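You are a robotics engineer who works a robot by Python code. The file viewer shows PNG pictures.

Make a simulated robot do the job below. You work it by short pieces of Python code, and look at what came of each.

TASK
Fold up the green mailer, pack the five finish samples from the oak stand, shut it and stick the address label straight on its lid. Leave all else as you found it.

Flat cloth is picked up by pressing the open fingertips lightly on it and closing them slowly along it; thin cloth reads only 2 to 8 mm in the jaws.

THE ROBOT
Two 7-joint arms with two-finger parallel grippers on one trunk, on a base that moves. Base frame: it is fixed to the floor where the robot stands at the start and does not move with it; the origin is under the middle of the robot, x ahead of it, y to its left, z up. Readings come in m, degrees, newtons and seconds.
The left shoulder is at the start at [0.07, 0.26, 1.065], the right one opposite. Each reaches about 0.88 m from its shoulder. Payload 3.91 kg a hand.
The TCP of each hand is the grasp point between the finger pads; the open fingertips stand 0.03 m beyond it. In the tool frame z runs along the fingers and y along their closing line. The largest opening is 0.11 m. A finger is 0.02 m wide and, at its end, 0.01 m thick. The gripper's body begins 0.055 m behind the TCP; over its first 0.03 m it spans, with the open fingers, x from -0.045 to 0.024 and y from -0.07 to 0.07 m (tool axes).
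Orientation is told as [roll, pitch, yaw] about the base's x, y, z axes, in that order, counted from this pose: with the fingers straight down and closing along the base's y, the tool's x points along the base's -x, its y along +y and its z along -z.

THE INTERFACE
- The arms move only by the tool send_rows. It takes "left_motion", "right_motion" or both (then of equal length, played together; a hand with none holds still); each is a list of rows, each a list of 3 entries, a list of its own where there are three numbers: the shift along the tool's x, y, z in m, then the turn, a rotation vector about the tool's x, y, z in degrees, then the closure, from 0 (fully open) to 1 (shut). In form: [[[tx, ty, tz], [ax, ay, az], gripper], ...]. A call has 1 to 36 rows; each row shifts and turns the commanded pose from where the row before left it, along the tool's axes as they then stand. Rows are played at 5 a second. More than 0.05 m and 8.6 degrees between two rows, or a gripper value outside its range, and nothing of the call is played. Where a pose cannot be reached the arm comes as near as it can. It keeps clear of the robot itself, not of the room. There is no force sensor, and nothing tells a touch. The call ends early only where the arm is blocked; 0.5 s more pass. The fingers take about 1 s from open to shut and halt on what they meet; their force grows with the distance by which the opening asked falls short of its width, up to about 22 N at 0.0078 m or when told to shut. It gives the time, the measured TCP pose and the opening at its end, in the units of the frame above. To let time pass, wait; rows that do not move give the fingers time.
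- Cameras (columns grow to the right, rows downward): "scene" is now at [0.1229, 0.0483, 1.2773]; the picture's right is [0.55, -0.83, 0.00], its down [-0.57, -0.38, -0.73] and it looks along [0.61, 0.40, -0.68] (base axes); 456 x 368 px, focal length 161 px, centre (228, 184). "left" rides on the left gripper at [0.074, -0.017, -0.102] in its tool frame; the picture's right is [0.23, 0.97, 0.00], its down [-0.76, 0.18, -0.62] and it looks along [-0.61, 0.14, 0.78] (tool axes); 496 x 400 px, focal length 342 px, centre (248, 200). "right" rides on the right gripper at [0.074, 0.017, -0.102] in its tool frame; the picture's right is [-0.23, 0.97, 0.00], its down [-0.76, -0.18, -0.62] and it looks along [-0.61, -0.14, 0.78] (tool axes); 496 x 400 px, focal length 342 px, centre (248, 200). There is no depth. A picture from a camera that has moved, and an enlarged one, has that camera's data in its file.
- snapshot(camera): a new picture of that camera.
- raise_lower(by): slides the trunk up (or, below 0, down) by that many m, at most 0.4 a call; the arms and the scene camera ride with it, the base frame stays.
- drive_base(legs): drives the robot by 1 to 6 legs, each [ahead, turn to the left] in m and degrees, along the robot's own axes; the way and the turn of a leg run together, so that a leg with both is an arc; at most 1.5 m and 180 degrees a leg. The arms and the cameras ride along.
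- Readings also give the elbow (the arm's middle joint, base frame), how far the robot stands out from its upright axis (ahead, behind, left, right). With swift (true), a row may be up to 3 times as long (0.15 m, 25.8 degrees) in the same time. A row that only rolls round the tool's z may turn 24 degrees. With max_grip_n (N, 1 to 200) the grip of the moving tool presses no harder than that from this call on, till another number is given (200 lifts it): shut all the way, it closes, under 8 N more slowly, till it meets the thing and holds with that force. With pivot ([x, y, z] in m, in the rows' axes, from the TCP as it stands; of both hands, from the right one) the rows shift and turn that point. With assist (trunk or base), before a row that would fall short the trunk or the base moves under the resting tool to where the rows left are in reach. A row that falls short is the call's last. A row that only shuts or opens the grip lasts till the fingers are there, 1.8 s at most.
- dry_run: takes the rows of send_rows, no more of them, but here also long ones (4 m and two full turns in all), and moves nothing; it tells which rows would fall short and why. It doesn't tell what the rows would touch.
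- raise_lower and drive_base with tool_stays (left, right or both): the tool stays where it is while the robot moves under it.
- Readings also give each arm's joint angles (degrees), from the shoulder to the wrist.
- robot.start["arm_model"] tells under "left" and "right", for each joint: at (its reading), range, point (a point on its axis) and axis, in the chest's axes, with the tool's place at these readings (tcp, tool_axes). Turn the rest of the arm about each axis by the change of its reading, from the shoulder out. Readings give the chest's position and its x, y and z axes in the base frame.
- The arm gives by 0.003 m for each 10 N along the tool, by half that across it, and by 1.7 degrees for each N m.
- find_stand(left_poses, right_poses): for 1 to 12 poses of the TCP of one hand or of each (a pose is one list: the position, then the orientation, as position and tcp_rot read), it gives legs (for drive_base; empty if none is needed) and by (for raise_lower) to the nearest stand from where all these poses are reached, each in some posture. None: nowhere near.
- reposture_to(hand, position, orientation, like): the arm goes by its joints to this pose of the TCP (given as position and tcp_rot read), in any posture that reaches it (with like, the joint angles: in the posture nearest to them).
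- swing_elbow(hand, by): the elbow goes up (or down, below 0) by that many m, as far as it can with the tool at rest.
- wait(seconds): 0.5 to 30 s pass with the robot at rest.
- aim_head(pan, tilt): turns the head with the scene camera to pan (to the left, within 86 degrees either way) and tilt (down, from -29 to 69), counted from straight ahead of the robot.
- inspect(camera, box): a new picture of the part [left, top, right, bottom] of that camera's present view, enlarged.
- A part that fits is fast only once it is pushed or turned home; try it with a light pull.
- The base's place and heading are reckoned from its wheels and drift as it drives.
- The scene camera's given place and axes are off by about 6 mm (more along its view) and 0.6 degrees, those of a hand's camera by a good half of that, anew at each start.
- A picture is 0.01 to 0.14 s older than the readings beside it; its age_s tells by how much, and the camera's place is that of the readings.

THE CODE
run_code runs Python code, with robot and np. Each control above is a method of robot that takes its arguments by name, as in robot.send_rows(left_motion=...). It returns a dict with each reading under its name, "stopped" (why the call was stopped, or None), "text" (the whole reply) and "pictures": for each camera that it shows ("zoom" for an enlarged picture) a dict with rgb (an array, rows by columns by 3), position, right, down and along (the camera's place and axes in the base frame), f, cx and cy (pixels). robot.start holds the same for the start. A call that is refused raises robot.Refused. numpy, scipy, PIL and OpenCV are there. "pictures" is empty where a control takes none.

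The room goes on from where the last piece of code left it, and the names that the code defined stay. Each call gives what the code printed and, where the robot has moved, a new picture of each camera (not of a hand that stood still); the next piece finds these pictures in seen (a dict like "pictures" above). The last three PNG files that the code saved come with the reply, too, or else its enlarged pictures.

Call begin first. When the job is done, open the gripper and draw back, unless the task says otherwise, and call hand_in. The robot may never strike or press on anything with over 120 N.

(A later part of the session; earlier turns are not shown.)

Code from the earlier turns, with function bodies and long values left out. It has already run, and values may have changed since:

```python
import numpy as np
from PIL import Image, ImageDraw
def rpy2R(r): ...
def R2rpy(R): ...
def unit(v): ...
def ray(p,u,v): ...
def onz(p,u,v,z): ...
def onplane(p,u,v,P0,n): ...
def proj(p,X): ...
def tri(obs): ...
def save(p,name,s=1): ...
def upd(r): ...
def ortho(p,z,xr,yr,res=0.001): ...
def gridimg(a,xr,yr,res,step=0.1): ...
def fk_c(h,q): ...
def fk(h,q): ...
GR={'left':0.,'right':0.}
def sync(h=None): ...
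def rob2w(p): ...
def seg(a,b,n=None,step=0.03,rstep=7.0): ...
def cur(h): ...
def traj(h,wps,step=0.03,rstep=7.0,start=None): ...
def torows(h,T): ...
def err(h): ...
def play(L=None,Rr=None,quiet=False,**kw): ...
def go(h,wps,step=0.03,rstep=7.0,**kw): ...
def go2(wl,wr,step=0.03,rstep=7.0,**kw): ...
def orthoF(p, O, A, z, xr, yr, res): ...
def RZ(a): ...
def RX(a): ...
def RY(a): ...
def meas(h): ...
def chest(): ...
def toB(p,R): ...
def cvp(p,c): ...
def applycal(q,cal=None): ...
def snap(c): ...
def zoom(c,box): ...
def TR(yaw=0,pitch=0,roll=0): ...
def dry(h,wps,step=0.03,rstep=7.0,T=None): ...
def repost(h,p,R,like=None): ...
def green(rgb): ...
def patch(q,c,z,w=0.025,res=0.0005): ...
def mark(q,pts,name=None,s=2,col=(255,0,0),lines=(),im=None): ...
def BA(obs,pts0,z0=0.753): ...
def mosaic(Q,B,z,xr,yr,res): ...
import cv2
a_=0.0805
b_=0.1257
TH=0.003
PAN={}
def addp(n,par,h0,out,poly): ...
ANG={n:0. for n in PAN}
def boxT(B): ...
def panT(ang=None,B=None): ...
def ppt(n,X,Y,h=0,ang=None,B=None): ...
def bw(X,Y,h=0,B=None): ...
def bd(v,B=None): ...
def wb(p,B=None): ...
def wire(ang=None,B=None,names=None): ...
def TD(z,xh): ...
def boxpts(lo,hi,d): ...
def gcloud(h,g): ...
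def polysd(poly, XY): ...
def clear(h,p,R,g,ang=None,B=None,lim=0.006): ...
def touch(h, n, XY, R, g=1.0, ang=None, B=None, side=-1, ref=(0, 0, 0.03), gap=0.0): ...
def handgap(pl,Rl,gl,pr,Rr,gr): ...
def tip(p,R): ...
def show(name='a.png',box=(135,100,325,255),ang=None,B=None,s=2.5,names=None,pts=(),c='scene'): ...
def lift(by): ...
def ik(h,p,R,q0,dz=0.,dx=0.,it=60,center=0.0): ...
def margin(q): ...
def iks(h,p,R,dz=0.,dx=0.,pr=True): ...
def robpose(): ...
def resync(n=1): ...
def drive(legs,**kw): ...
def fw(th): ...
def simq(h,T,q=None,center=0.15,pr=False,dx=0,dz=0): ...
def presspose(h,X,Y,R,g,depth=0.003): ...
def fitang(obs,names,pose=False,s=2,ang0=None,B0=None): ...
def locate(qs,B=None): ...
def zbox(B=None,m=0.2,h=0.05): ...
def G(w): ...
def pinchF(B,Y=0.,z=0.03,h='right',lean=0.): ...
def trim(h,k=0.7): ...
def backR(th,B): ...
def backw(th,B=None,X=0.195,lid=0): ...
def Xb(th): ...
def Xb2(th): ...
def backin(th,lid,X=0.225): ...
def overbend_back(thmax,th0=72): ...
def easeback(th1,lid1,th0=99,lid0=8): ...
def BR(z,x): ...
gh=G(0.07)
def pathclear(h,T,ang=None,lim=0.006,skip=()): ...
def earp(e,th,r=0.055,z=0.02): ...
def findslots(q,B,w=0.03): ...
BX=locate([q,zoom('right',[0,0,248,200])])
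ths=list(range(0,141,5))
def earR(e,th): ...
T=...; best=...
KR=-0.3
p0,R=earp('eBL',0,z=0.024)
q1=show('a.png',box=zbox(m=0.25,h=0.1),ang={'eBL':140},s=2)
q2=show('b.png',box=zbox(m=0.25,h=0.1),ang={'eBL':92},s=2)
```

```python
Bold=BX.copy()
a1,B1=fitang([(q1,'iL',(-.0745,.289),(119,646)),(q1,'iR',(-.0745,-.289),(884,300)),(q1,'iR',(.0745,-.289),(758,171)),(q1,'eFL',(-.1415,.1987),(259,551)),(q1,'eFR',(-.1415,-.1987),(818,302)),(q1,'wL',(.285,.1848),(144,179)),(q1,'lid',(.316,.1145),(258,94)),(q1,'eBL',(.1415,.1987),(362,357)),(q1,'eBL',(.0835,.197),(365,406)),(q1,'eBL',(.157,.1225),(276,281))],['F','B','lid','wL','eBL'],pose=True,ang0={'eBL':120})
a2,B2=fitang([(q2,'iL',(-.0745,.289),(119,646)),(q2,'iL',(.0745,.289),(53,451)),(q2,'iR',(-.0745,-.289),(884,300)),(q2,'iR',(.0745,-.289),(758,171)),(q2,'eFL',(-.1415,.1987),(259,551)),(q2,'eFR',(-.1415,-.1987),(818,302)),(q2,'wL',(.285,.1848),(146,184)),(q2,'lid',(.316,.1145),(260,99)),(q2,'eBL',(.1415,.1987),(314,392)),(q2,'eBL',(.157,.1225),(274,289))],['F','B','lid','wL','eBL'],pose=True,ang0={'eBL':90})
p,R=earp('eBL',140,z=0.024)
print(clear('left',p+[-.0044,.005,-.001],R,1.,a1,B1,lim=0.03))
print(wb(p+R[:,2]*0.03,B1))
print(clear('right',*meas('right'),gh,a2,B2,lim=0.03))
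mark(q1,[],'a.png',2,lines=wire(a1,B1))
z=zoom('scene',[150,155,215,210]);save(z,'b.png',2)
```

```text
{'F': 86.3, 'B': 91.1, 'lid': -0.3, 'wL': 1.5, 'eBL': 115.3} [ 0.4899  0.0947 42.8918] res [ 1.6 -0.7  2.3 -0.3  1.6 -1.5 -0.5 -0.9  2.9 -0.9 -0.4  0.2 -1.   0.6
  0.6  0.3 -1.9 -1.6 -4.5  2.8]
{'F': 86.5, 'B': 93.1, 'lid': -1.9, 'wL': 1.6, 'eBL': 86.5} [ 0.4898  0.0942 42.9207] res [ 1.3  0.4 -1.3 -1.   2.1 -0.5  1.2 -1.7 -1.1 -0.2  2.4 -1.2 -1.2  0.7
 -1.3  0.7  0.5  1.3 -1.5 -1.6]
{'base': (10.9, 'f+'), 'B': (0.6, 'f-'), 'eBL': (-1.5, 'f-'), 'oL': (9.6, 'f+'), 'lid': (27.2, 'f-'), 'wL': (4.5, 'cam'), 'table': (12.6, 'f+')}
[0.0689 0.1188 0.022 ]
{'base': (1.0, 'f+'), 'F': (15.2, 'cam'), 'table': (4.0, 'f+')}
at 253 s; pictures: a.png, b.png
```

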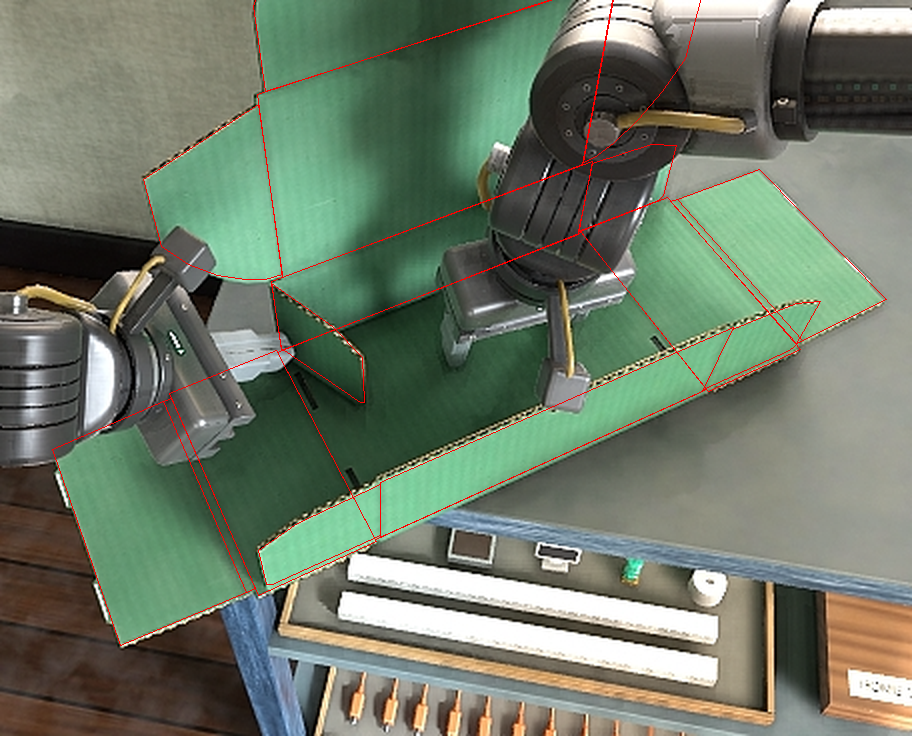

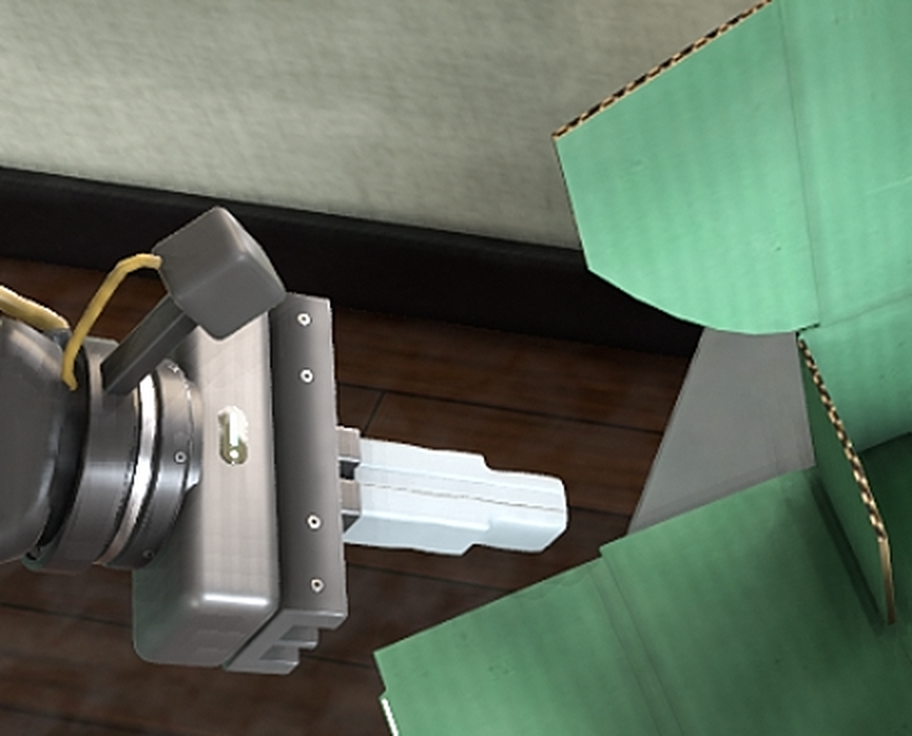

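```python
BX=B2.copy(); ANG.update(F=86.5,B=93,lid=-1,eBL=86.5)
def cloudimg(q,h,s=2,im=None):
    p,R=meas(h); X,lab=gcloud(h,round(GR[h],2)); 
    if im is None: im=mark(q,[],None,s)
    d=ImageDraw.Draw(im)
    for l in set(lab):
        Wd=X[lab==l]@R.T+p; uv=np.array([proj(q,w) for w in Wd[::2]])*s
        hull=cv2.convexHull(uv.astype(np.float32))[:,0]; d.line([tuple(v) for v in hull]+[tuple(hull[0])],fill=(255,0,0))
    return im
z=zoom('scene',[110,150,215,230]); cloudimg(z,'left').save('a.png')
z=zoom('scene',[220,130,300,205]); cloudimg(z,'right').save('b.png')
```

```text
at 253 s; pictures: a.png, b.png
```

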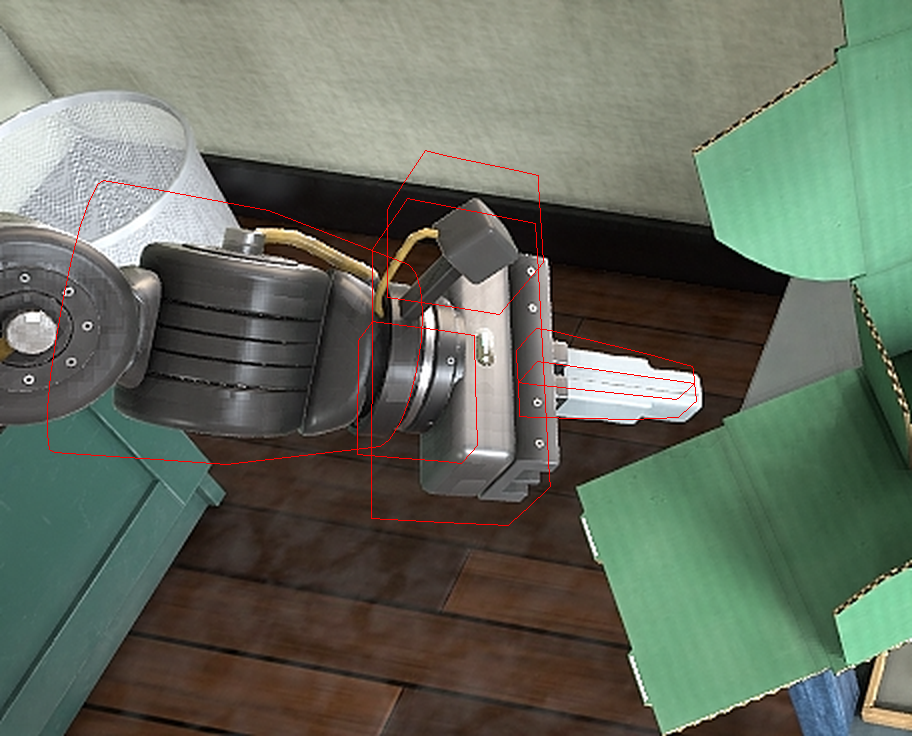

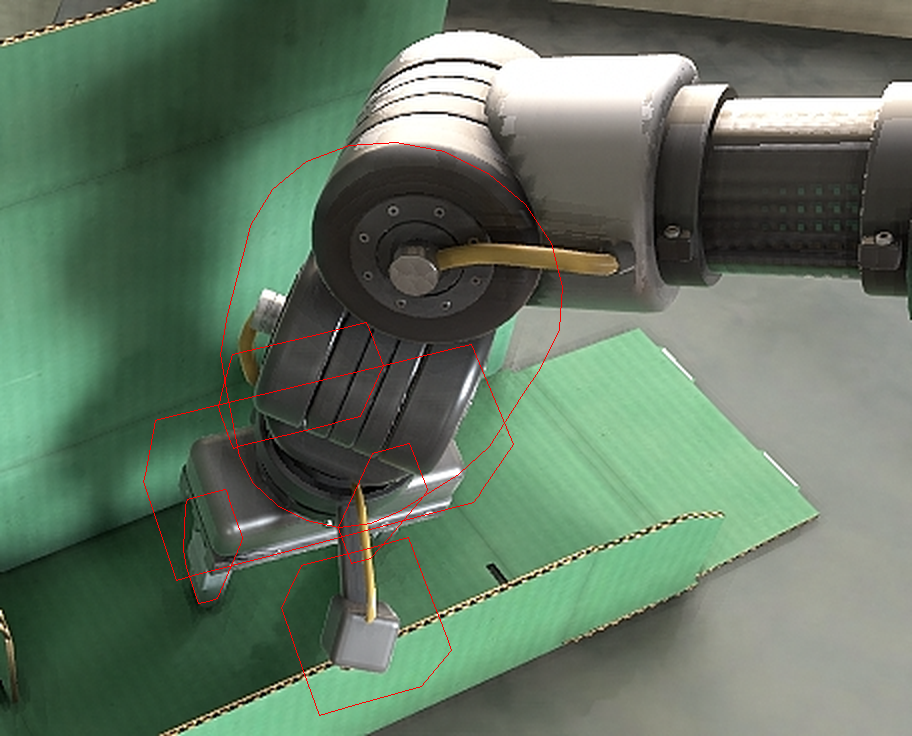

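```python
src7b=r'''
_GC={}
def gcloud(h,g):
    key=(h,round(g,2))
    if key in _GC: return _GC[key]
    w=0.055*(1-key[1]); P=[];lab=[]
    def add(X,l): P.append(X); lab.extend([l]*len(X))
    for s in(1,-1):
        for lo,hi in(((-.01,w,.004),(.01,w+.01,.03)),((-.01,w,-.047),(.01,w+.014,.004)),((-.012,w,-.066),(.012,w+.016,-.047))):
            add(boxpts(lo,hi,.002)*[1,s,1],'f+' if s>0 else 'f-')
    add(boxpts((-.024,-.061,-.107),(.024,.061,-.055),.004),'body')
    add(boxpts((-.045,-.022,-.115),(-.024,.022,-.07),.004),'bulge')
    cy=-.018 if h=='left' else .018
    add(boxpts((.063,cy-.017,-.13),(.099,cy+.017,-.094),.005),'cam')
    add(boxpts((.03,cy/2-.012,-.135),(.065,cy/2+.012,-.112),.005),'stalk')
    t=np.linspace(0,2*np.pi,40,endpoint=False)
    add(np.array([[r*np.cos(a),r*np.sin(a),z] for z,r in[(-.11,.035),(-.125,.036),(-.14,.038),(-.155,.046),(-.17,.05),(-.19,.05),(-.21,.05),(-.24,.055),(-.27,.055)] for a in t]),'wrist')
    _GC[key]=(np.vstack(P),np.array(lab)); return _GC[key]
'''
exec(src7b)
p,R,g=cur('right')
go('right',[(p+[0,0,0.02],)],quiet=True); print(trim('right'))
RHr=BR([0.27,0,-0.96],[-1,0,0]); gh=0.0
ph=presspose('right',0.01,-0.02,RHr,gh,0.0)
go('right',[(ph+[0,0,0.012],RHr,gh)]); print(trim('right'))
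go('right',[(ph+[0,0,0.004],),(ph+[0,0,-0.008],None,None,4)])
def earR2(e,th):
    t=1 if e[2]=='L' else -1
    return BR(-np.array([-0.3,0.62*t,0.72]),[-0.3,-t,1.0])
def earp2(e,th,r=0.058,z=0.024):
    t=1 if e[2]=='L' else -1; s=-1 if e[1]=='F' else 1; h='left' if t>0 else 'right'
    R=earR2(e,th); return touch(h,e,(s*(a_+z),t*(0.1225+r)),R,1.0,{e:th}),R
ths=list(range(80,141,5))
T=[earp2('eBL',th)+(1.,) for th in ths]
print(pathclear('left',T,[{'eBL':th} for th in ths],lim=0.015,skip=['eBL']),handgap(*T[-1],*cur('right')))
p0,R=earp2('eBL',80)
W=[(p0+bd([0,0.06,0.02]),R),(p0+bd([0,0.005,0]),)]
print(pathclear('left',traj('left',W),lim=0.015)); dry('left',W+T)
q=zoom('scene',zbox(m=0.3,h=0.1)); BX=locate([q]); mark(q,[],'a.png',2,lines=wire())
```

```text
[-3.9  1.4 -1.2]
right err mm [-0.1  0.8 -0.1] deg [-0.1 -0.1 -0.2] w 0.1094 q [81.7, 13.6, -104.5, 84.6, -61.4, -17.6, 133.2]
[0.3 0.3 0.5]
right err mm [ 0.8 -0.4  9.3] deg [ 0.2 -0.2 -0.2] w 0.1094 q [80.9, 13.3, -106.3, 83.1, -59.0, -17.6, 132.1]
{'oL': (10.0, 'f+', 2), 'table': (13.0, 'f+', 2), 'base': (10.0, 'f+', 5), 'wL': (8.6, 'body', 12)} (31, 'f+', 'f+')
{'eBL': (12.6, 'f+', 5), 'oL': (10.2, 'f+', 5), 'table': (13.2, 'f+', 5)}
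left dry: every row is in reach
slots found 0
at 256 s; pictures: scene, right, a.png
```

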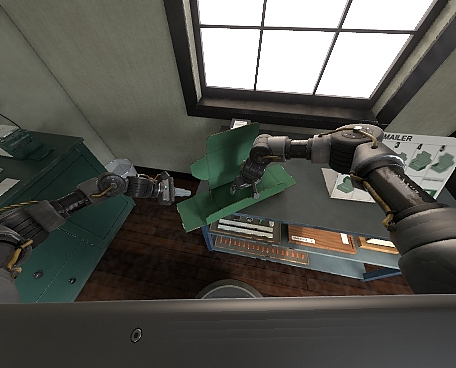

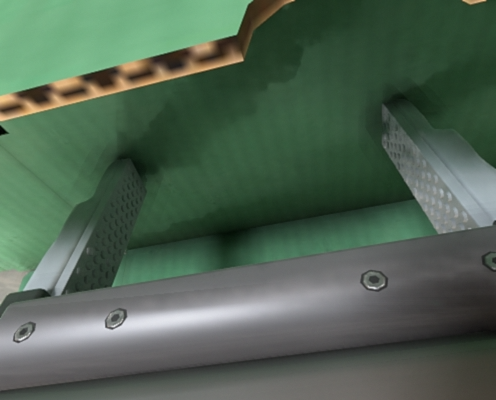

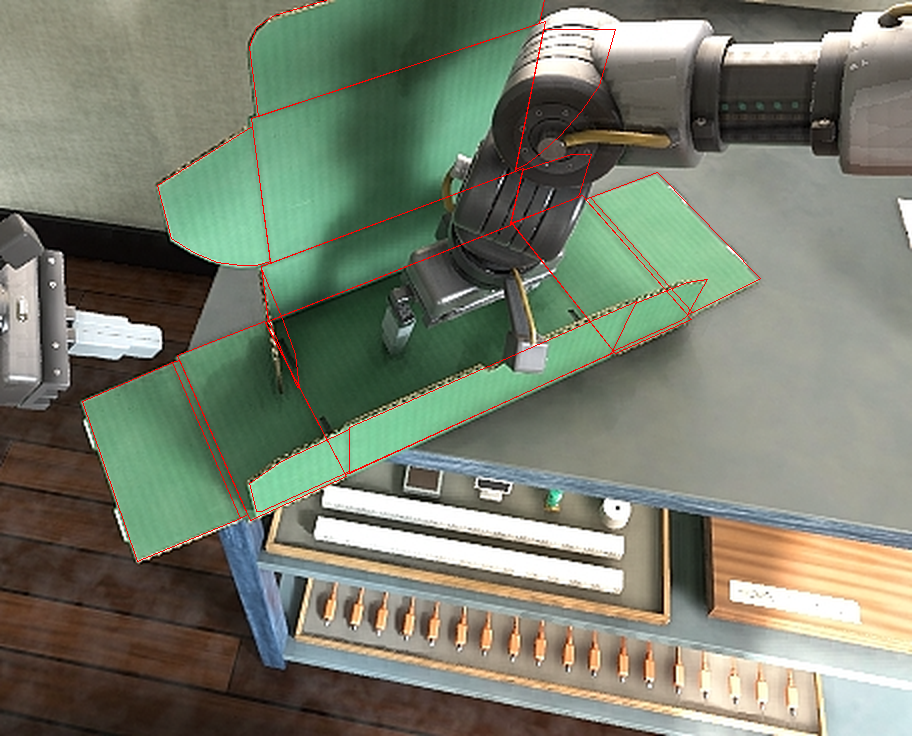

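```python
p0,R=earp2('eBL',65)
go('left',[(p0+bd([0,0.04,0.02]),R)]); print(trim('left'))
go('left',[earp2('eBL',th) for th in np.linspace(65,143,20)])
q1=show('a.png',box=zbox(m=0.25,h=0.1),ang={'eBL':141},s=2)
go('left',[earp2('eBL',th) for th in range(135,64,-10)]+[(earp2('eBL',65)[0]+bd([0,0.03,0.01]),)])
q2=show('b.png',box=zbox(m=0.25,h=0.1),ang={'eBL':92},s=2)
```

```text
left err mm [-3.   0.2 -0.6] deg [-0.  -0.2  0.1] w 0.0 q [43.4, 44.1, -68.1, 119.8, -38.9, -45.3, -125.0]
[-2.5 -0.1 -1.4]
left err mm [-1.5  0.8 -0.8] deg [ 0.1 -0.1  0.2] w 0.0 q [46.8, 26.3, -69.9, 103.0, -38.3, -48.1, -128.1]
left err mm [0.9 1.6 0. ] deg [-0.  -0.2  0.1] w 0.0 q [43.1, 42.2, -68.6, 117.1, -37.2, -45.2, -127.1]
at 264 s; pictures: scene, left, a.png, b.png
```

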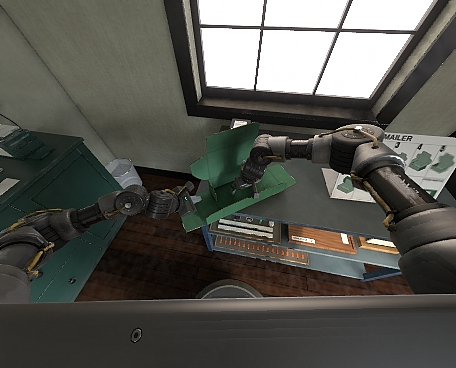

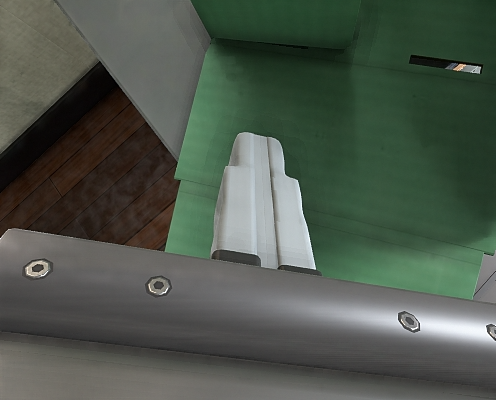

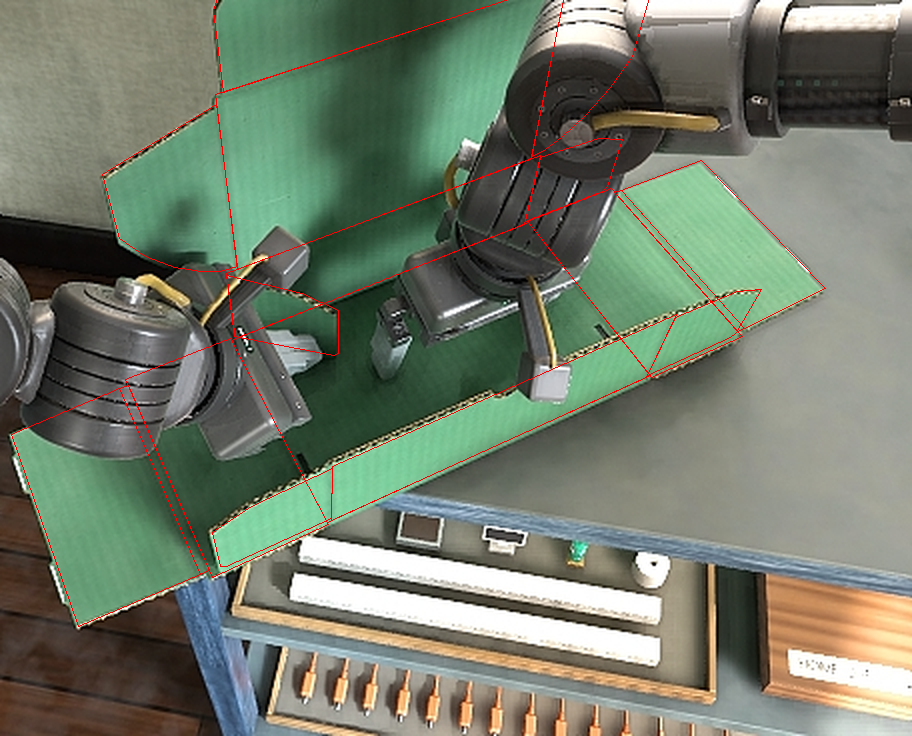

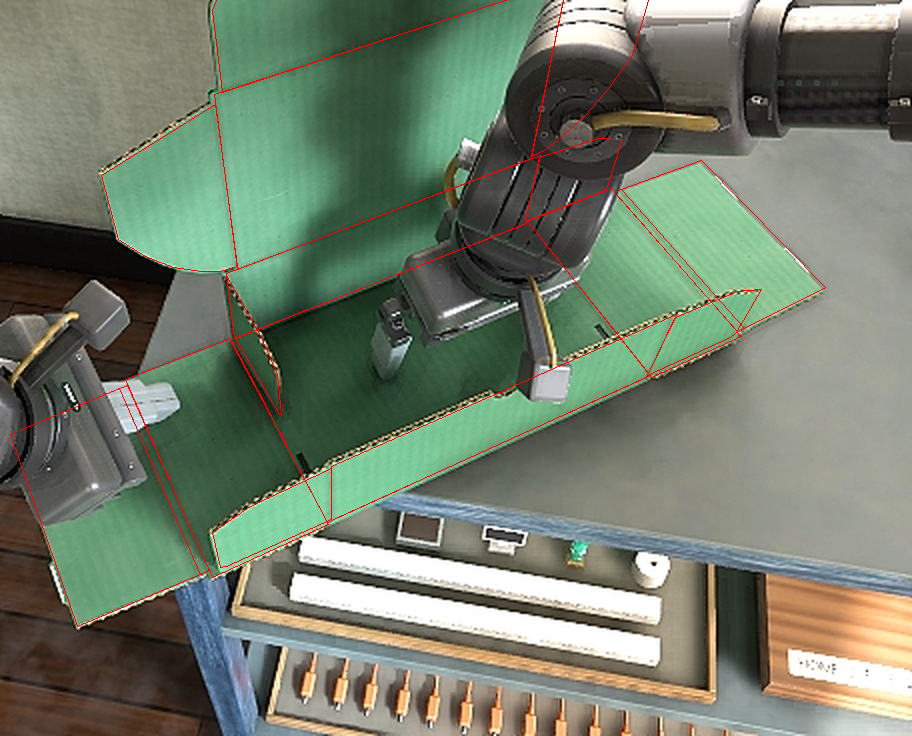

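```python
ANG.update(F=87.5,B=91.5,lid=-1,eBL=91)
def earR2(e,th):
    t=1 if e[2]=='L' else -1
    if e[1]=='B': return BR(-np.array([np.interp(th,[0,60,90],[0.2,-0.15,-0.3]),t*np.interp(th,[0,60,90],[0.78,0.7,0.62]),np.interp(th,[0,60,90],[0.6,0.68,0.72])]),[np.interp(th,[0,40],[0,-0.3]),-t,1.0])
    return BR(-np.array([np.interp(th,[0,60,145],[-0.2,-0.1,0.0]),t*np.interp(th,[0,145],[0.55,0.45]),0.85]),[0,-t,1.0])
ths=list(np.linspace(0,144,30))
T=[earp2('eFL',th,z=0.022)+(1.,) for th in ths]
print(pathclear('left',T,[{'eFL':th} for th in ths],lim=0.015,skip=['eFL']),handgap(*T[-1],*cur('right')))
p0,R=earp2('eFL',0,z=0.022); p,_,_=cur('left')
W=[(p+bd([0,0.05,0.09]),),(p0+bd([-0.02,0.05,0.09]),R),(p0+bd([-0.015,0,0.0]),)]
TT=traj('left',W)
print(pathclear('left',TT,lim=0.015),simq('left',TT+T)); dry('left',W+T)
```

```text
{'oL': (14.5, 'f+', 4), 'eBL': (10.9, 'f-', 22), 'F': (13.0, 'body', 29)} (32, 'cam', 'wrist')
{'eFL': (15.0, 'f-', 12)} (0, np.float64(0.0152), array([ 71.,  20., -93., 102., -54., -25., -85.]))
left dry: left hand would fall short: row 7, 8 (row 7: joint 3, 4 at its end (1 is at the shoulder); short by 0.006 m and 0.0 degrees; another posture of the arm reaches the last pose; with assist the robot looks for a place from which the rows are in reach)
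at 264 s; pictures: scene
```

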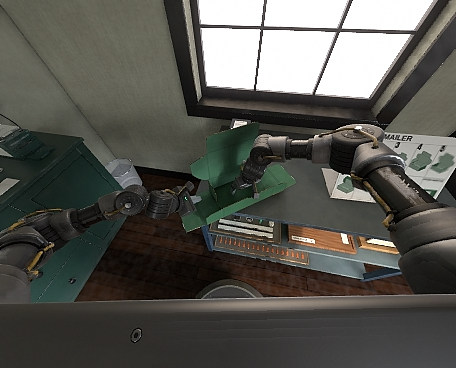

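```python
def earR2(e,th):
    t=1 if e[2]=='L' else -1
    if e[1]=='B': return BR(-np.array([np.interp(th,[0,60,90],[0.2,-0.15,-0.3]),t*np.interp(th,[0,60,90],[0.78,0.7,0.62]),np.interp(th,[0,60,90],[0.6,0.68,0.72])]),[np.interp(th,[0,40],[0,-0.3]),-t,1.0])
    return BR(-np.array([np.interp(th,[0,60,145],[-0.08,-0.03,0.0]),t*0.45,0.88]),[0,-t,1.0])
T=[earp2('eFL',th,z=0.022)+(1.,) for th in ths]
p0,R=earp2('eFL',0,z=0.022)
W=[(p0+bd([0.10,0.045,0.02]),R),(p0+bd([-0.01,0.045,0.005]),R),(p0+bd([-0.01,0,0.0]),)]
TT=traj('left',W)
print(pathclear('left',TT,lim=0.015),pathclear('left',T,[{'eFL':th} for th in ths],lim=0.015,skip=['eFL']),simq('left',TT+T))
def okdry(h,W): return 'every row is in reach' in dry(h,W)['text']
if okdry('left',W+T):
    go('left',W[:1],quiet=True); print(trim('left'))
    go('left',W[1:]); go('left',T)
    q1=show('a.png',box=zbox(m=0.25,h=0.1),ang={'eFL':142},s=2)
    go('left',[earp2('eFL',th,z=0.022) for th in range(135,64,-10)]+[(earp2('eFL',65,z=0.022)[0]+bd([0.02,0.05,0.02]),)])
    q2=show('b.png',box=zbox(m=0.25,h=0.1),ang={'eFL':92},s=2)
```

```text
{'eFL': (10.0, 'f-', 8)} {'eBL': (10.1, 'f-', 22), 'F': (13.1, 'body', 29)} (11, np.float64(0.0), array([ 71.,  19., -93., 101., -56., -25., -84.]))
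left dry: every row is in reach
[ 0.4  1.  -1. ]
left err mm [-0.4  1.6  0.6] deg [ 0.   0.2 -0.4] w 0.0 q [61.9, 26.4, -89.3, 126.5, -69.8, -44.5, -66.3]
left err mm [-0.9  2.6  0.4] deg [0.4 0.1 0.1] w 0.0 q [65.1, 19.3, -83.4, 100.5, -63.3, -28.0, -86.9]
left err mm [ 0.1 -1.  -1.4] deg [-0.2  0.  -0.1] w 0.0 q [64.6, 38.6, -82.6, 118.4, -62.4, -26.9, -87.0]
at 276 s; pictures: scene, left, a.png, b.png
```

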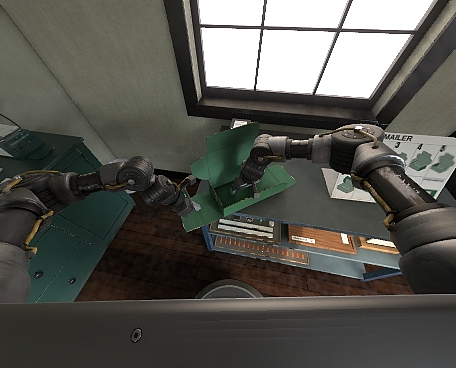

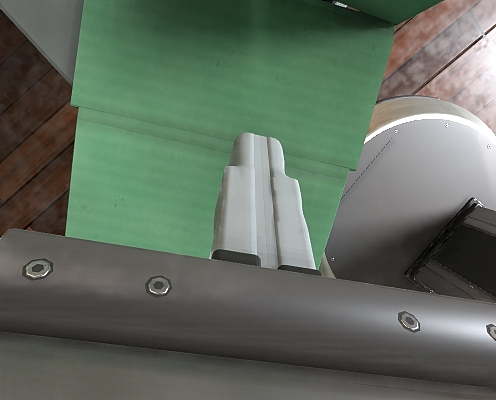

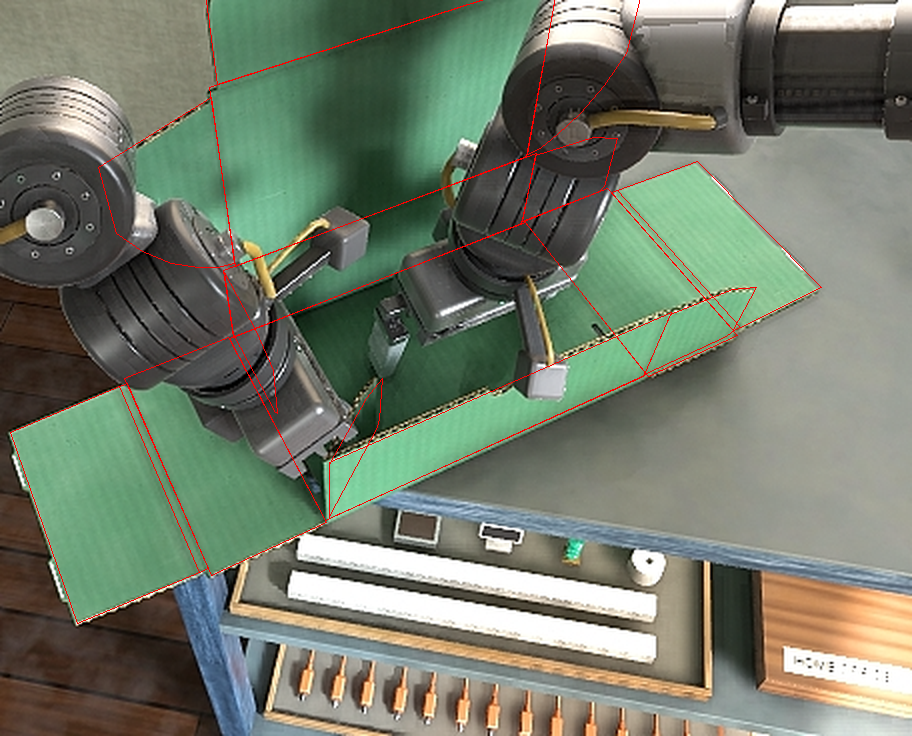

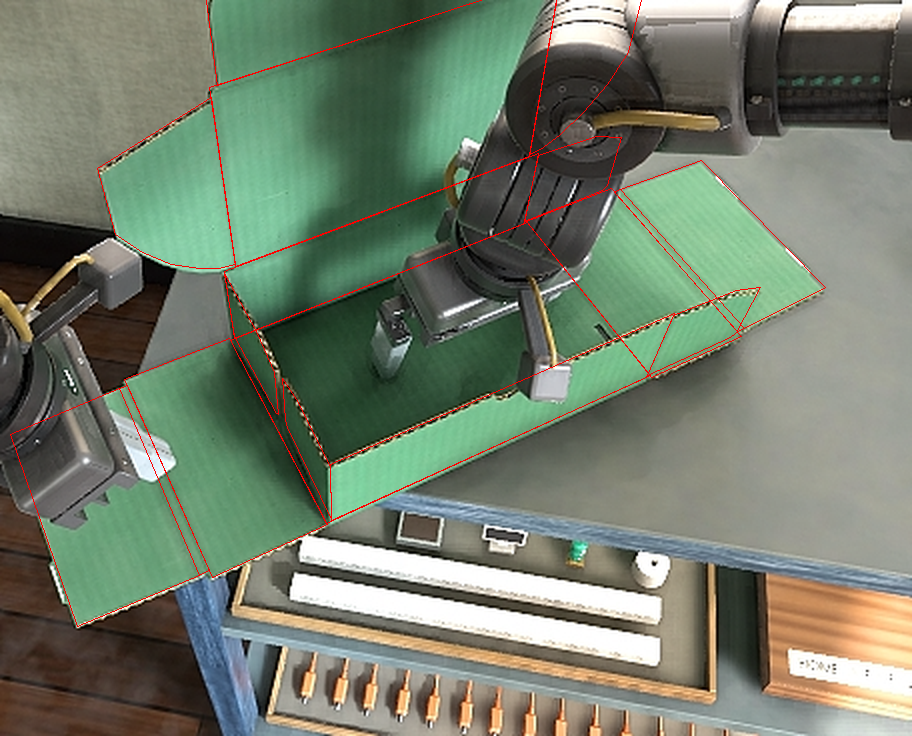

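```python
ANG.update(eFL=92,eBL=91)
p,R,g=cur('right')
ph=presspose('right',0.01,-0.055,RHr,0.0,0.0)
go('right',[(p+[0,0,0.018],),(ph+[0,0,0.01],)],quiet=True); print(trim('right'))
go('right',[(ph+[0,0,0.004],),(ph+[0,0,-0.007],None,None,4)])
LEAN=14;XT=-0.005
def sideang(m,o,phi): return {'o'+m:o,'t'+m:phi/2,'i'+m:phi/2}
def sidepose(m,o,phi,w=None,ri=0.05,zo=0.034,psi=None,og=0.0,lean=None,XT_=None):
    # upper finger on the flap at ri from the top crease; with w None the lower finger backs the outer wall
    t=1 if m=='L' else -1; h='left' if t>0 else 'right'; A=sideang(m,o,phi); X0=XT if XT_ is None else XT_
    Pi=wb(ppt('i'+m,X0,t*(0.211+ri),-TH/2,A)); Po=wb(ppt('o'+m,X0,t*(b_+zo),-TH/2-og,A))
    if w is None:
        d=Pi-Po; w=float(np.linalg.norm(d[1:])); psi=np.degrees(np.arctan2(-t*d[1],d[2])); two=True
    else: two=False
    ln=np.radians(LEAN if lean is None else lean); ps=np.radians(psi)
    R=BR([np.sin(ln),-t*np.cos(ps)*np.cos(ln),-np.sin(ps)*np.cos(ln)],[1,0,0]); g=float(np.clip(G(w),0,1))
    ref=np.array([0,t*w/2,0.03]); p=bw(*Pi)-R@ref
    Rp,tt=panT(A)['i'+m]; X,lab=gcloud(h,g); k=(lab==('f+' if t>0 else 'f-'))&(X[:,2]>-0.03)
    Xk=X[k]+[0,t*(w/2-0.055*(1-round(g,2))),0]
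    Lc=(Xk@R.T+p-tt)@Rp; mk=polysd(PAN['i'+m]['poly'],Lc[:,:2])<0.0005
    if mk.any() and phi<150: p=p-Rp[:,2]*(TH/2+Lc[mk,2].max())
    return p,R,g,psi,w
def sideplan(m):
    S=[]
    for o in np.arange(0,90.1,5): S.append((o,25*o/90,dict(w=float(np.interp(o,[0,30,85],[0,0,0.09])),psi=22,ri=float(np.interp(o,[0,40],[0.06,0.05])))))
    for phi in np.arange(30,60,5): S.append((90,phi,dict(w=float(np.interp(phi,[25,60],[0.09,0.091])),psi=float(np.interp(phi,[25,60],[22,31])))))
    for phi in np.arange(60,181,5): S.append((90,phi,dict()))
    return S
SP=sideplan('L'); T=[];As=[]
for o,phi,kw in SP:
    p,R,g,psi,w=sidepose('L',o,phi,**kw); T.append((p,R,g)); As.append(sideang('L',o,phi))
    if (o+phi)%15<5: print(o,round(phi),round(psi),round(w,4),wb(p+R[:,2]*0.03),clear('left',p,R,g,As[-1],lim=0.008),handgap(p,R,g,*cur('right'))[0])
p0,R,_=T[0]; p,_,_=cur('left')
W=[(p+bd([0,0.11,0.04]),),(p0+bd([0,0.06,0.09]),R),(p0+bd([0,0.06,-0.01]),R),(p0+bd([0,0,-0.008]),)]
TT=traj('left',W); print(pathclear('left',TT,lim=0.015),simq('left',TT+T))
```

```text
[ 1.3 -0.8  0.9]
right err mm [1.1 1.9 7.9] deg [ 0.2 -0.2 -0. ] w 0.1095 q [80.7, 16.7, -105.5, 81.7, -58.1, -16.2, 127.3]
0.0 0 22 0.0 [-0.005   0.271  -0.0239] {'iL': (-0.1, 'f+'), 'table': (-50.3, 'body')} 255
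15.0 4 22 0.0 [-0.005   0.2666  0.0251] {'iL': (0.0, 'f+'), 'table': (-1.3, 'body')} 247
25.0 7 22 0.0 [-0.005   0.2547  0.0548] {'iL': (0.0, 'f+')} 234
50.0 14 22 0.0327 [-0.005   0.2176  0.0909] {'iL': (-0.1, 'f+')} 191
60.0 17 22 0.0491 [-0.005   0.1973  0.098 ] {'iL': (-0.1, 'f+')} 171
85.0 24 22 0.09 [-0.005   0.1371  0.0921] {'iL': (-0.0, 'f+')} 109
90 30 23 0.0901 [-0.005   0.1203  0.0889] {'iL': (0.0, 'f+')} 91
90 45 27 0.0906 [-0.005   0.1114  0.0826] {'oL': (2.6, 'f-'), 'iL': (-0.1, 'f+')} 78
90 60 31 0.0901 [-0.005   0.1047  0.0742] {'eFL': (4.6, 'f-'), 'eBL': (7.2, 'f-'), 'oL': (-1.0, 'f-'), 'iL': (0.0, 'f+')} 65
90 75 39 0.0835 [-0.005   0.1012  0.0681] {'eFL': (4.2, 'f-'), 'eBL': (6.6, 'f-'), 'oL': (-1.3, 'f-'), 'iL': (0.0, 'f+')} 53
90 90 48 0.0756 [-0.005   0.0993  0.0613] {'eFL': (4.0, 'f-'), 'eBL': (6.0, 'f-'), 'oL': (-1.5, 'f-'), 'iL': (0.1, 'f+')} 47
90 105 56 0.0665 [-0.005   0.0993  0.0543] {'eFL': (3.6, 'f-'), 'eBL': (5.0, 'f-'), 'oL': (-1.4, 'f-'), 'iL': (-0.2, 'f+')} 47
90 120 64 0.0564 [-0.005   0.1011  0.0475] {'eFL': (3.7, 'f-'), 'eBL': (4.6, 'f-'), 'oL': (-1.4, 'f-'), 'iL': (-0.1, 'f+')} 52
90 135 73 0.0454 [-0.005   0.1047  0.0415] {'eFL': (3.9, 'f-'), 'eBL': (4.2, 'f-'), 'oL': (-1.5, 'f-'), 'iL': (-0.2, 'f+')} 59
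90 150 83 0.0339 [-0.005   0.1104  0.0362] {'eFL': (5.3, 'f-'), 'eBL': (4.9, 'f-'), 'oL': (-0.2, 'f-'), 'tL': (5.9, 'f-'), 'iL': (-0.8, 'f+')} 54
90 165 95 0.0219 [-0.005   0.1163  0.0331] {'eFL': (2.1, 'f-'), 'eBL': (3.5, 'f-'), 'oL': (-1.5, 'f-'), 'tL': (-1.5, 'f-'), 'iL': (-0.8, 'f+')} 39
90 180 118 0.0102 [-0.005   0.1227  0.0316] {'eFL': (-1.5, 'f-'), 'eBL': (-0.6, 'f-'), 'oL': (-1.5, 'f-'), 'tL': (-1.0, 'f-'), 'iL': (-1.5, 'f-')} 2
{'table': (-60.3, 'body', 22), 'iL': (7.4, 'f+', 25)} (0, np.float64(0.0069), array([  88.,  -23., -130.,   59.,  -84.,   13.,   12.]))
at 278 s; pictures: scene, right
```

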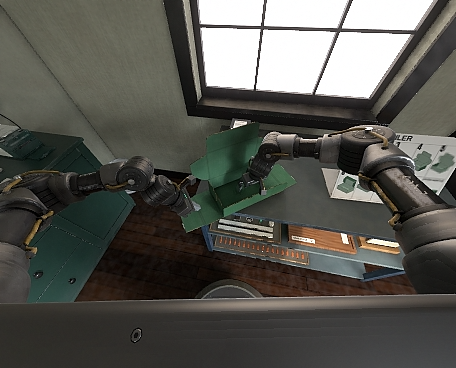

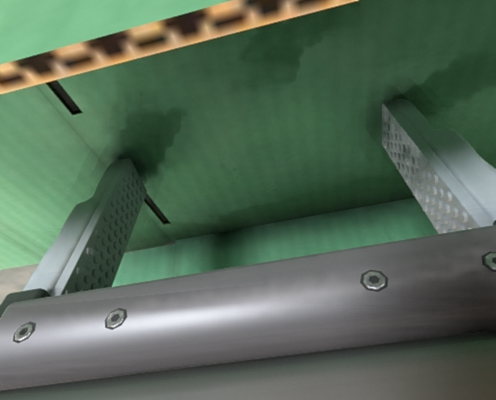

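```python
def sideR(m,psi,lean=None):
    t=1 if m=='L' else -1; ln=np.radians(LEAN if lean is None else lean); ps=np.radians(psi)
    return BR([np.sin(ln),-t*np.cos(ps)*np.cos(ln),-np.sin(ps)*np.cos(ln)],[1,0,0])
def side2(m,o,phi,zo=0.03,og=0.001,psi=None,lean=None,X0=None):
    t=1 if m=='L' else -1; A=sideang(m,o,phi); T=panT(A); R=sideR(m,phi/2 if psi is None else psi,lean); X0=XT if X0 is None else X0
    up=R[:,1]*t; Ro,to=T['o'+m]; Ri,ti=T['i'+m]; no=Ro[:,2]; ni=Ri[:,2]
    low=np.array([R@[x,-t*y,0.03] for x in(-.01,.01) for y in(0,.01)]); hi=np.array([R@[x,t*y,0.03] for x in(-.01,.01) for y in(0,.01)])
    c=ppt('o'+m,X0,t*(b_+zo),-TH/2-og,A)-R[:,2]*0.03          # TCP of the lower pad plane
    c=c-no*((low@no).max()-(R[:,2]*0.03)@no)
    w=(-TH/2-((c+hi-ti)@ni).max())/(up@ni)
    return c+up*w/2,R,float(np.clip(G(w),0,1)),phi/2,w
def sideplan(m):
    S=[]
    for o in np.arange(0,86,5): 
        phi=25*o/90; S.append((o,phi)+sidepose(m,o,phi,w=float(np.interp(o,[0,30,85],[0,0,0.09])),psi=22,ri=float(np.interp(o,[0,40],[0.06,0.05]))))
    for phi in np.arange(28,58,5): S.append((89,phi)+sidepose(m,89,phi,w=0.09,psi=float(np.interp(phi,[25,60],[22,30]))))
    for phi in np.arange(60,181,5): S.append((90,phi)+side2(m,90,phi,zo=float(np.interp(phi,[60,120,180],[0.035,0.03,0.025]))))
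    return S
SP=sideplan('L'); T=[s[2:5] for s in SP]
for o,phi,p,R,g,psi,w in SP:
    if o>=85 and round(phi)%15<5: print(o,round(phi),round(psi),round(w,4),wb(p+R[:,2]*0.03),clear('left',p,R,g,sideang('L',o,phi),lim=0.004),handgap(p,R,g,*cur('right'))[0])
p0,R,_=T[0]; p,_,_=cur('left')
W=[(p+bd([0,0.11,0.04]),),(p0+bd([0,0.06,0.09]),R),(p0+bd([0,0.06,-0.01]),R),(p0+bd([0,0,-0.008]),)]
TT=traj('left',W); print(simq('left',(TT+T)[::3],pr=True)); dry('left',W+T)
```

```text
89 33 24 0.09 [-0.005   0.1205  0.0884] {'iL': (0.0, 'f+')} 91
89 48 27 0.09 [-0.005   0.1114  0.0817] {'oL': (2.0, 'f-'), 'iL': (0.0, 'f+')} 78
90 60 30 0.0853 [-0.005   0.109   0.0719] {'oL': (1.1, 'f-'), 'iL': (0.1, 'f+')} 70
90 75 38 0.082 [-0.005   0.1052  0.0663] {'oL': (1.1, 'f-'), 'iL': (0.1, 'f+')} 58
90 90 45 0.0767 [-0.005   0.1028  0.0596] {'oL': (1.1, 'f-'), 'iL': (0.1, 'f+')} 51
90 105 52 0.0695 [-0.005   0.1021  0.0524] {'oL': (0.9, 'f-'), 'iL': (-0.1, 'f+')} 49
90 120 60 0.0606 [-0.005   0.1032  0.0451] {'oL': (1.0, 'f-'), 'iL': (-0.0, 'f+')} 53
90 135 68 0.0499 [-0.005   0.1061  0.0383] {'oL': (0.8, 'f-'), 'iL': (-0.2, 'f+')} 60
90 150 75 0.0378 [-0.005   0.1106  0.0324] {'oL': (0.8, 'f-'), 'iL': (-0.2, 'f+')} 65
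90 165 82 0.0244 [-0.005   0.1164  0.0278] {'oL': (0.9, 'f-'), 'iL': (-0.1, 'f+')} 59
90 180 90 0.01 [-0.005   0.1232  0.025 ] {'eFL': (0.1, 'f+'), 'eBL': (1.4, 'f+'), 'oL': (0.9, 'f-'), 'tL': (-0.0, 'f+'), 'iL': (-0.1, 'f+')} 50
[ 66.  43. -83. 122. -62. -26. -86.] 0.0
[ 67.  58. -82. 132. -62. -20. -89.] 0.0
[ 60.  64. -79. 129. -48. -14. -85.] 0.0
[ 51.  69. -78. 127. -33.  -9. -78.] 0.0
[ 42.  72. -78. 125. -17.  -5. -70.] 0.0
[ 33.  73. -78. 124.  -1.  -3. -60.] 0.0
[ 24.  72. -79. 123.  14.  -3. -49.] 0.0
[ 20.  64. -80. 111.  18.   4. -53.] 0.0
[ 21.  57. -80. 106.  16.   1. -54.] 0.0
[ 23.  57. -79. 111.  14.  -4. -53.] 0.0
[ 27.  60. -78. 119.  11. -11. -51.] 0.0
[ 30.  59. -77. 123.   8. -16. -48.] 0.0
[ 33.  57. -76. 125.   5. -21. -46.] 0.0
[ 35.  52. -76. 124.   2. -25. -44.] 0.0
[ 37.  46. -76. 121.   1. -28. -44.] 0.0
[ 39.  41. -76. 118.  -1. -31. -43.] 0.0
[ 41.  39. -77. 117.  -6. -35. -40.] 0.0
[ 45.  38. -78. 116. -13. -39. -35.] 0.0
[ 51.  35. -79. 116. -26. -44. -24.] 0.0
[ 56.  30. -80. 114. -42. -47. -11.] 0.0
[ 61.  25. -81. 111. -57. -46.   2.] 0.0
[ 66.  20. -84. 107. -68. -44.  11.] 0.0
[ 71.  15. -89. 103. -74. -39.  18.] 0.0
[ 77.  10. -96.  99. -77. -32.  23.] 0.0
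[  81.    5. -103.   94.  -78.  -24.   26.] 0.0
(6, np.float64(0.0), array([  81.,    5., -103.,   94.,  -78.,  -24.,   26.]))
left dry: every row is in reach
at 278 s; pictures: scene
```

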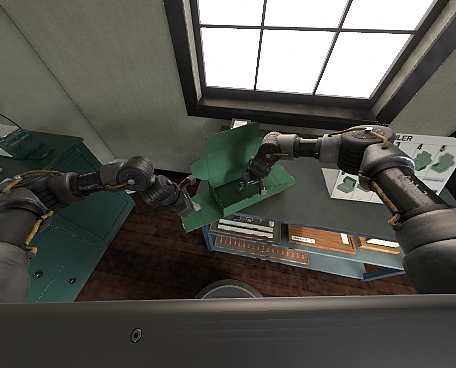

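```python
go('left',W[:3]); print(trim('left'))
go('left',W[3:])
i1=[i for i,s in enumerate(SP) if s[0]<=85]
go('left',[T[i] for i in i1],step=0.02)
q1=show('a.png',box=zbox(m=0.25,h=0.15),ang=sideang('L',85,24),s=2)
```

```text
left err mm [0.7 1.  0.4] deg [ 0.2 -0.  -0.3] w 0.0 q [19.1, 61.6, -80.8, 105.7, 18.4, 6.5, -53.3]
[ 0.1  0.9 -0.3]
left err mm [-0.1  0.4  1.3] deg [ 0.1 -0.  -0.1] w 0.0 q [21.9, 54.9, -79.7, 106.3, 15.1, -1.0, -54.2]
left err mm [ 0.5  1.8 -0.2] deg [-0.3  0.2  0.1] w 0.0898 q [37.6, 44.2, -76.2, 119.7, 1.3, -28.4, -44.0]
at 289 s; pictures: scene, left, a.png
```

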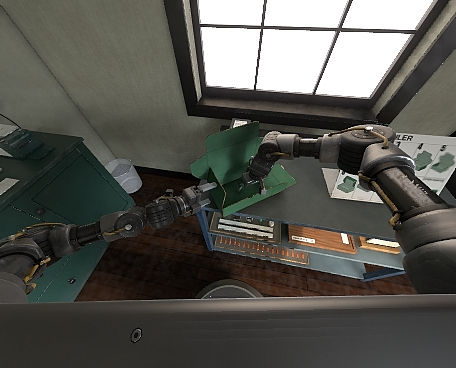

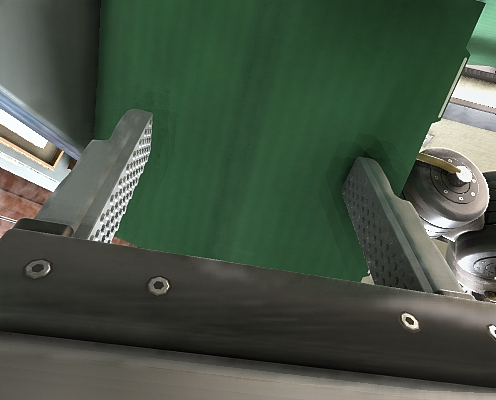

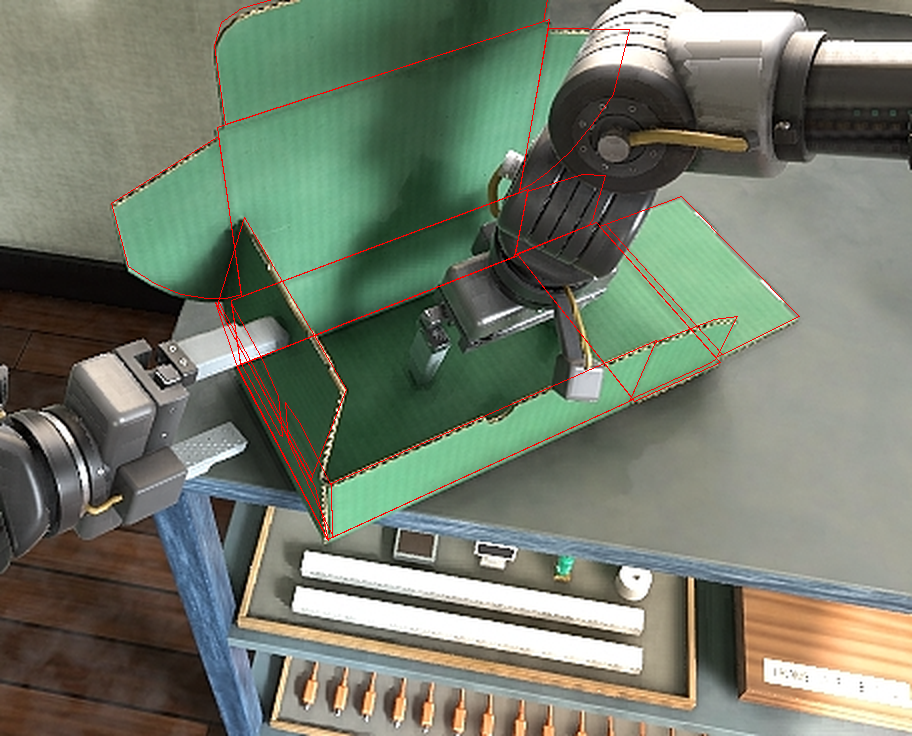

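```python
i2=[i for i,s in enumerate(SP) if s[0]>85 and s[1]<=120]
go('left',[T[i] for i in i2],step=0.02)
q1=show('a.png',box=(185,150,265,225),ang=sideang('L',89,120),s=2)
q2=show('b.png',box=None,c='left',ang=sideang('L',89,120),s=2)
```

```text
left err mm [-0.5  1.7  1.4] deg [-0.2  0.2  0.1] w 0.0607 q [64.7, 21.9, -83.3, 109.0, -64.9, -44.5, 9.0]
at 294 s; pictures: scene, left, a.png, b.png
```

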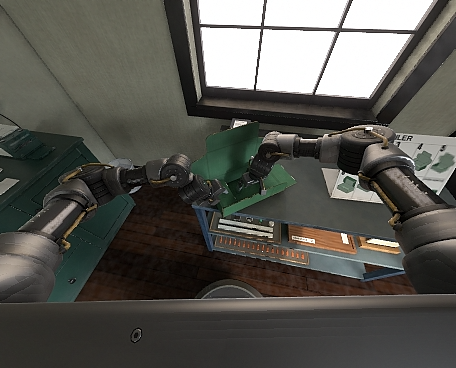

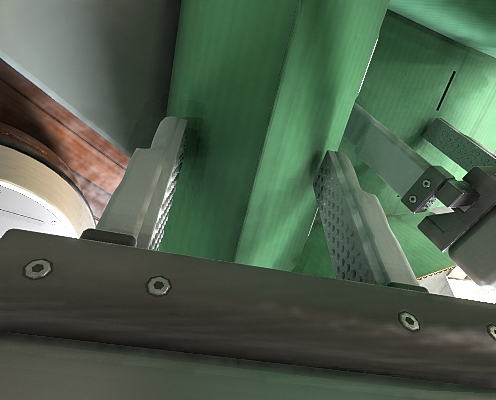

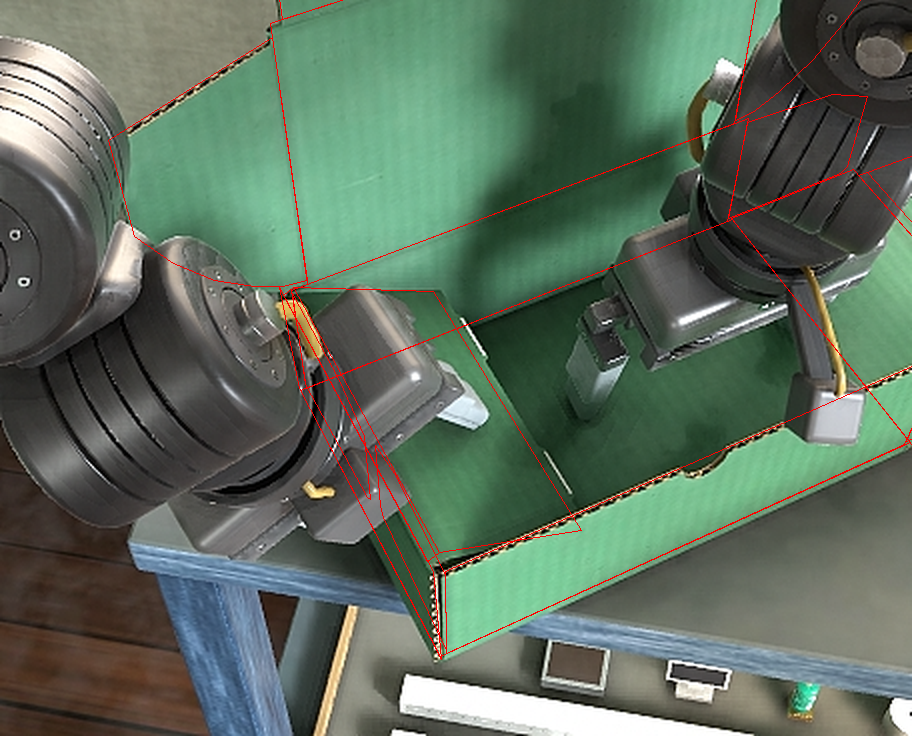

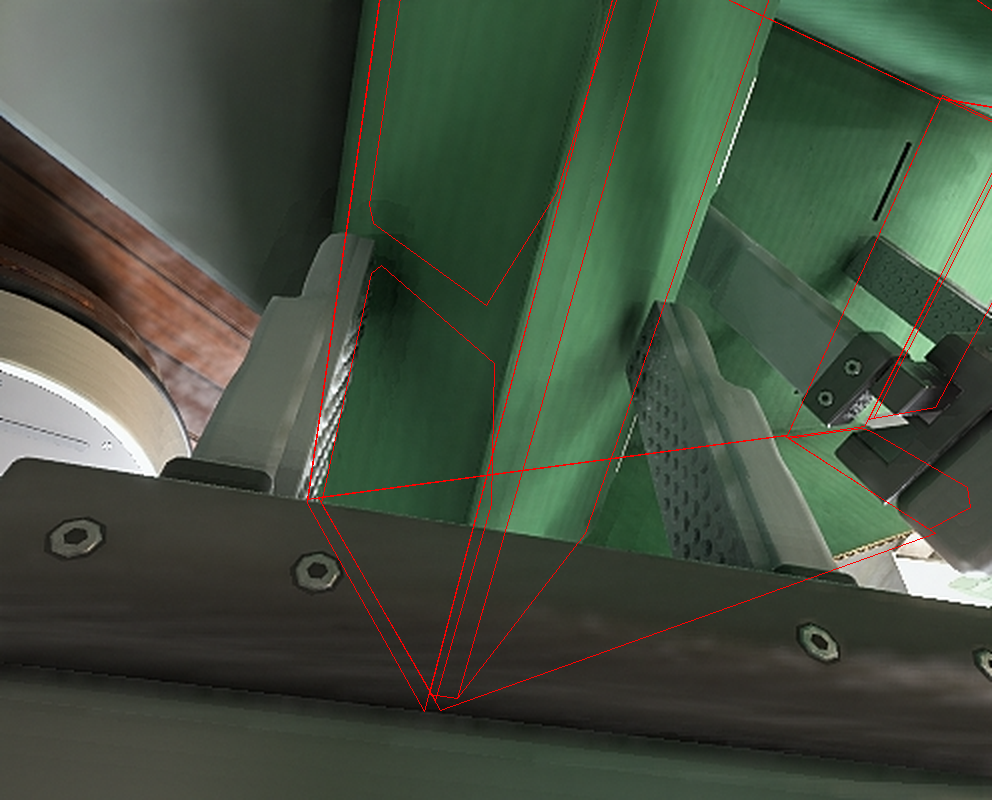

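```python
i3=[i for i,s in enumerate(SP) if s[0]>85 and s[1]>120]
go('left',[T[i]+(2,) for i in i3],step=0.02)
q1=show('a.png',box=(185,150,265,225),ang=sideang('L',90,180),s=2,names=[])
q2=show('b.png',box=None,c='left',ang=sideang('L',90,180),s=2)
```

```text
left err mm [ 4.6 -4.2  5.9] deg [-1.1 -0.9  0.5] w 0.0243 q [88.4, -0.4, -114.7, 92.0, -70.7, -15.2, 29.4]
at 300 s; pictures: scene, left, a.png, b.png
```

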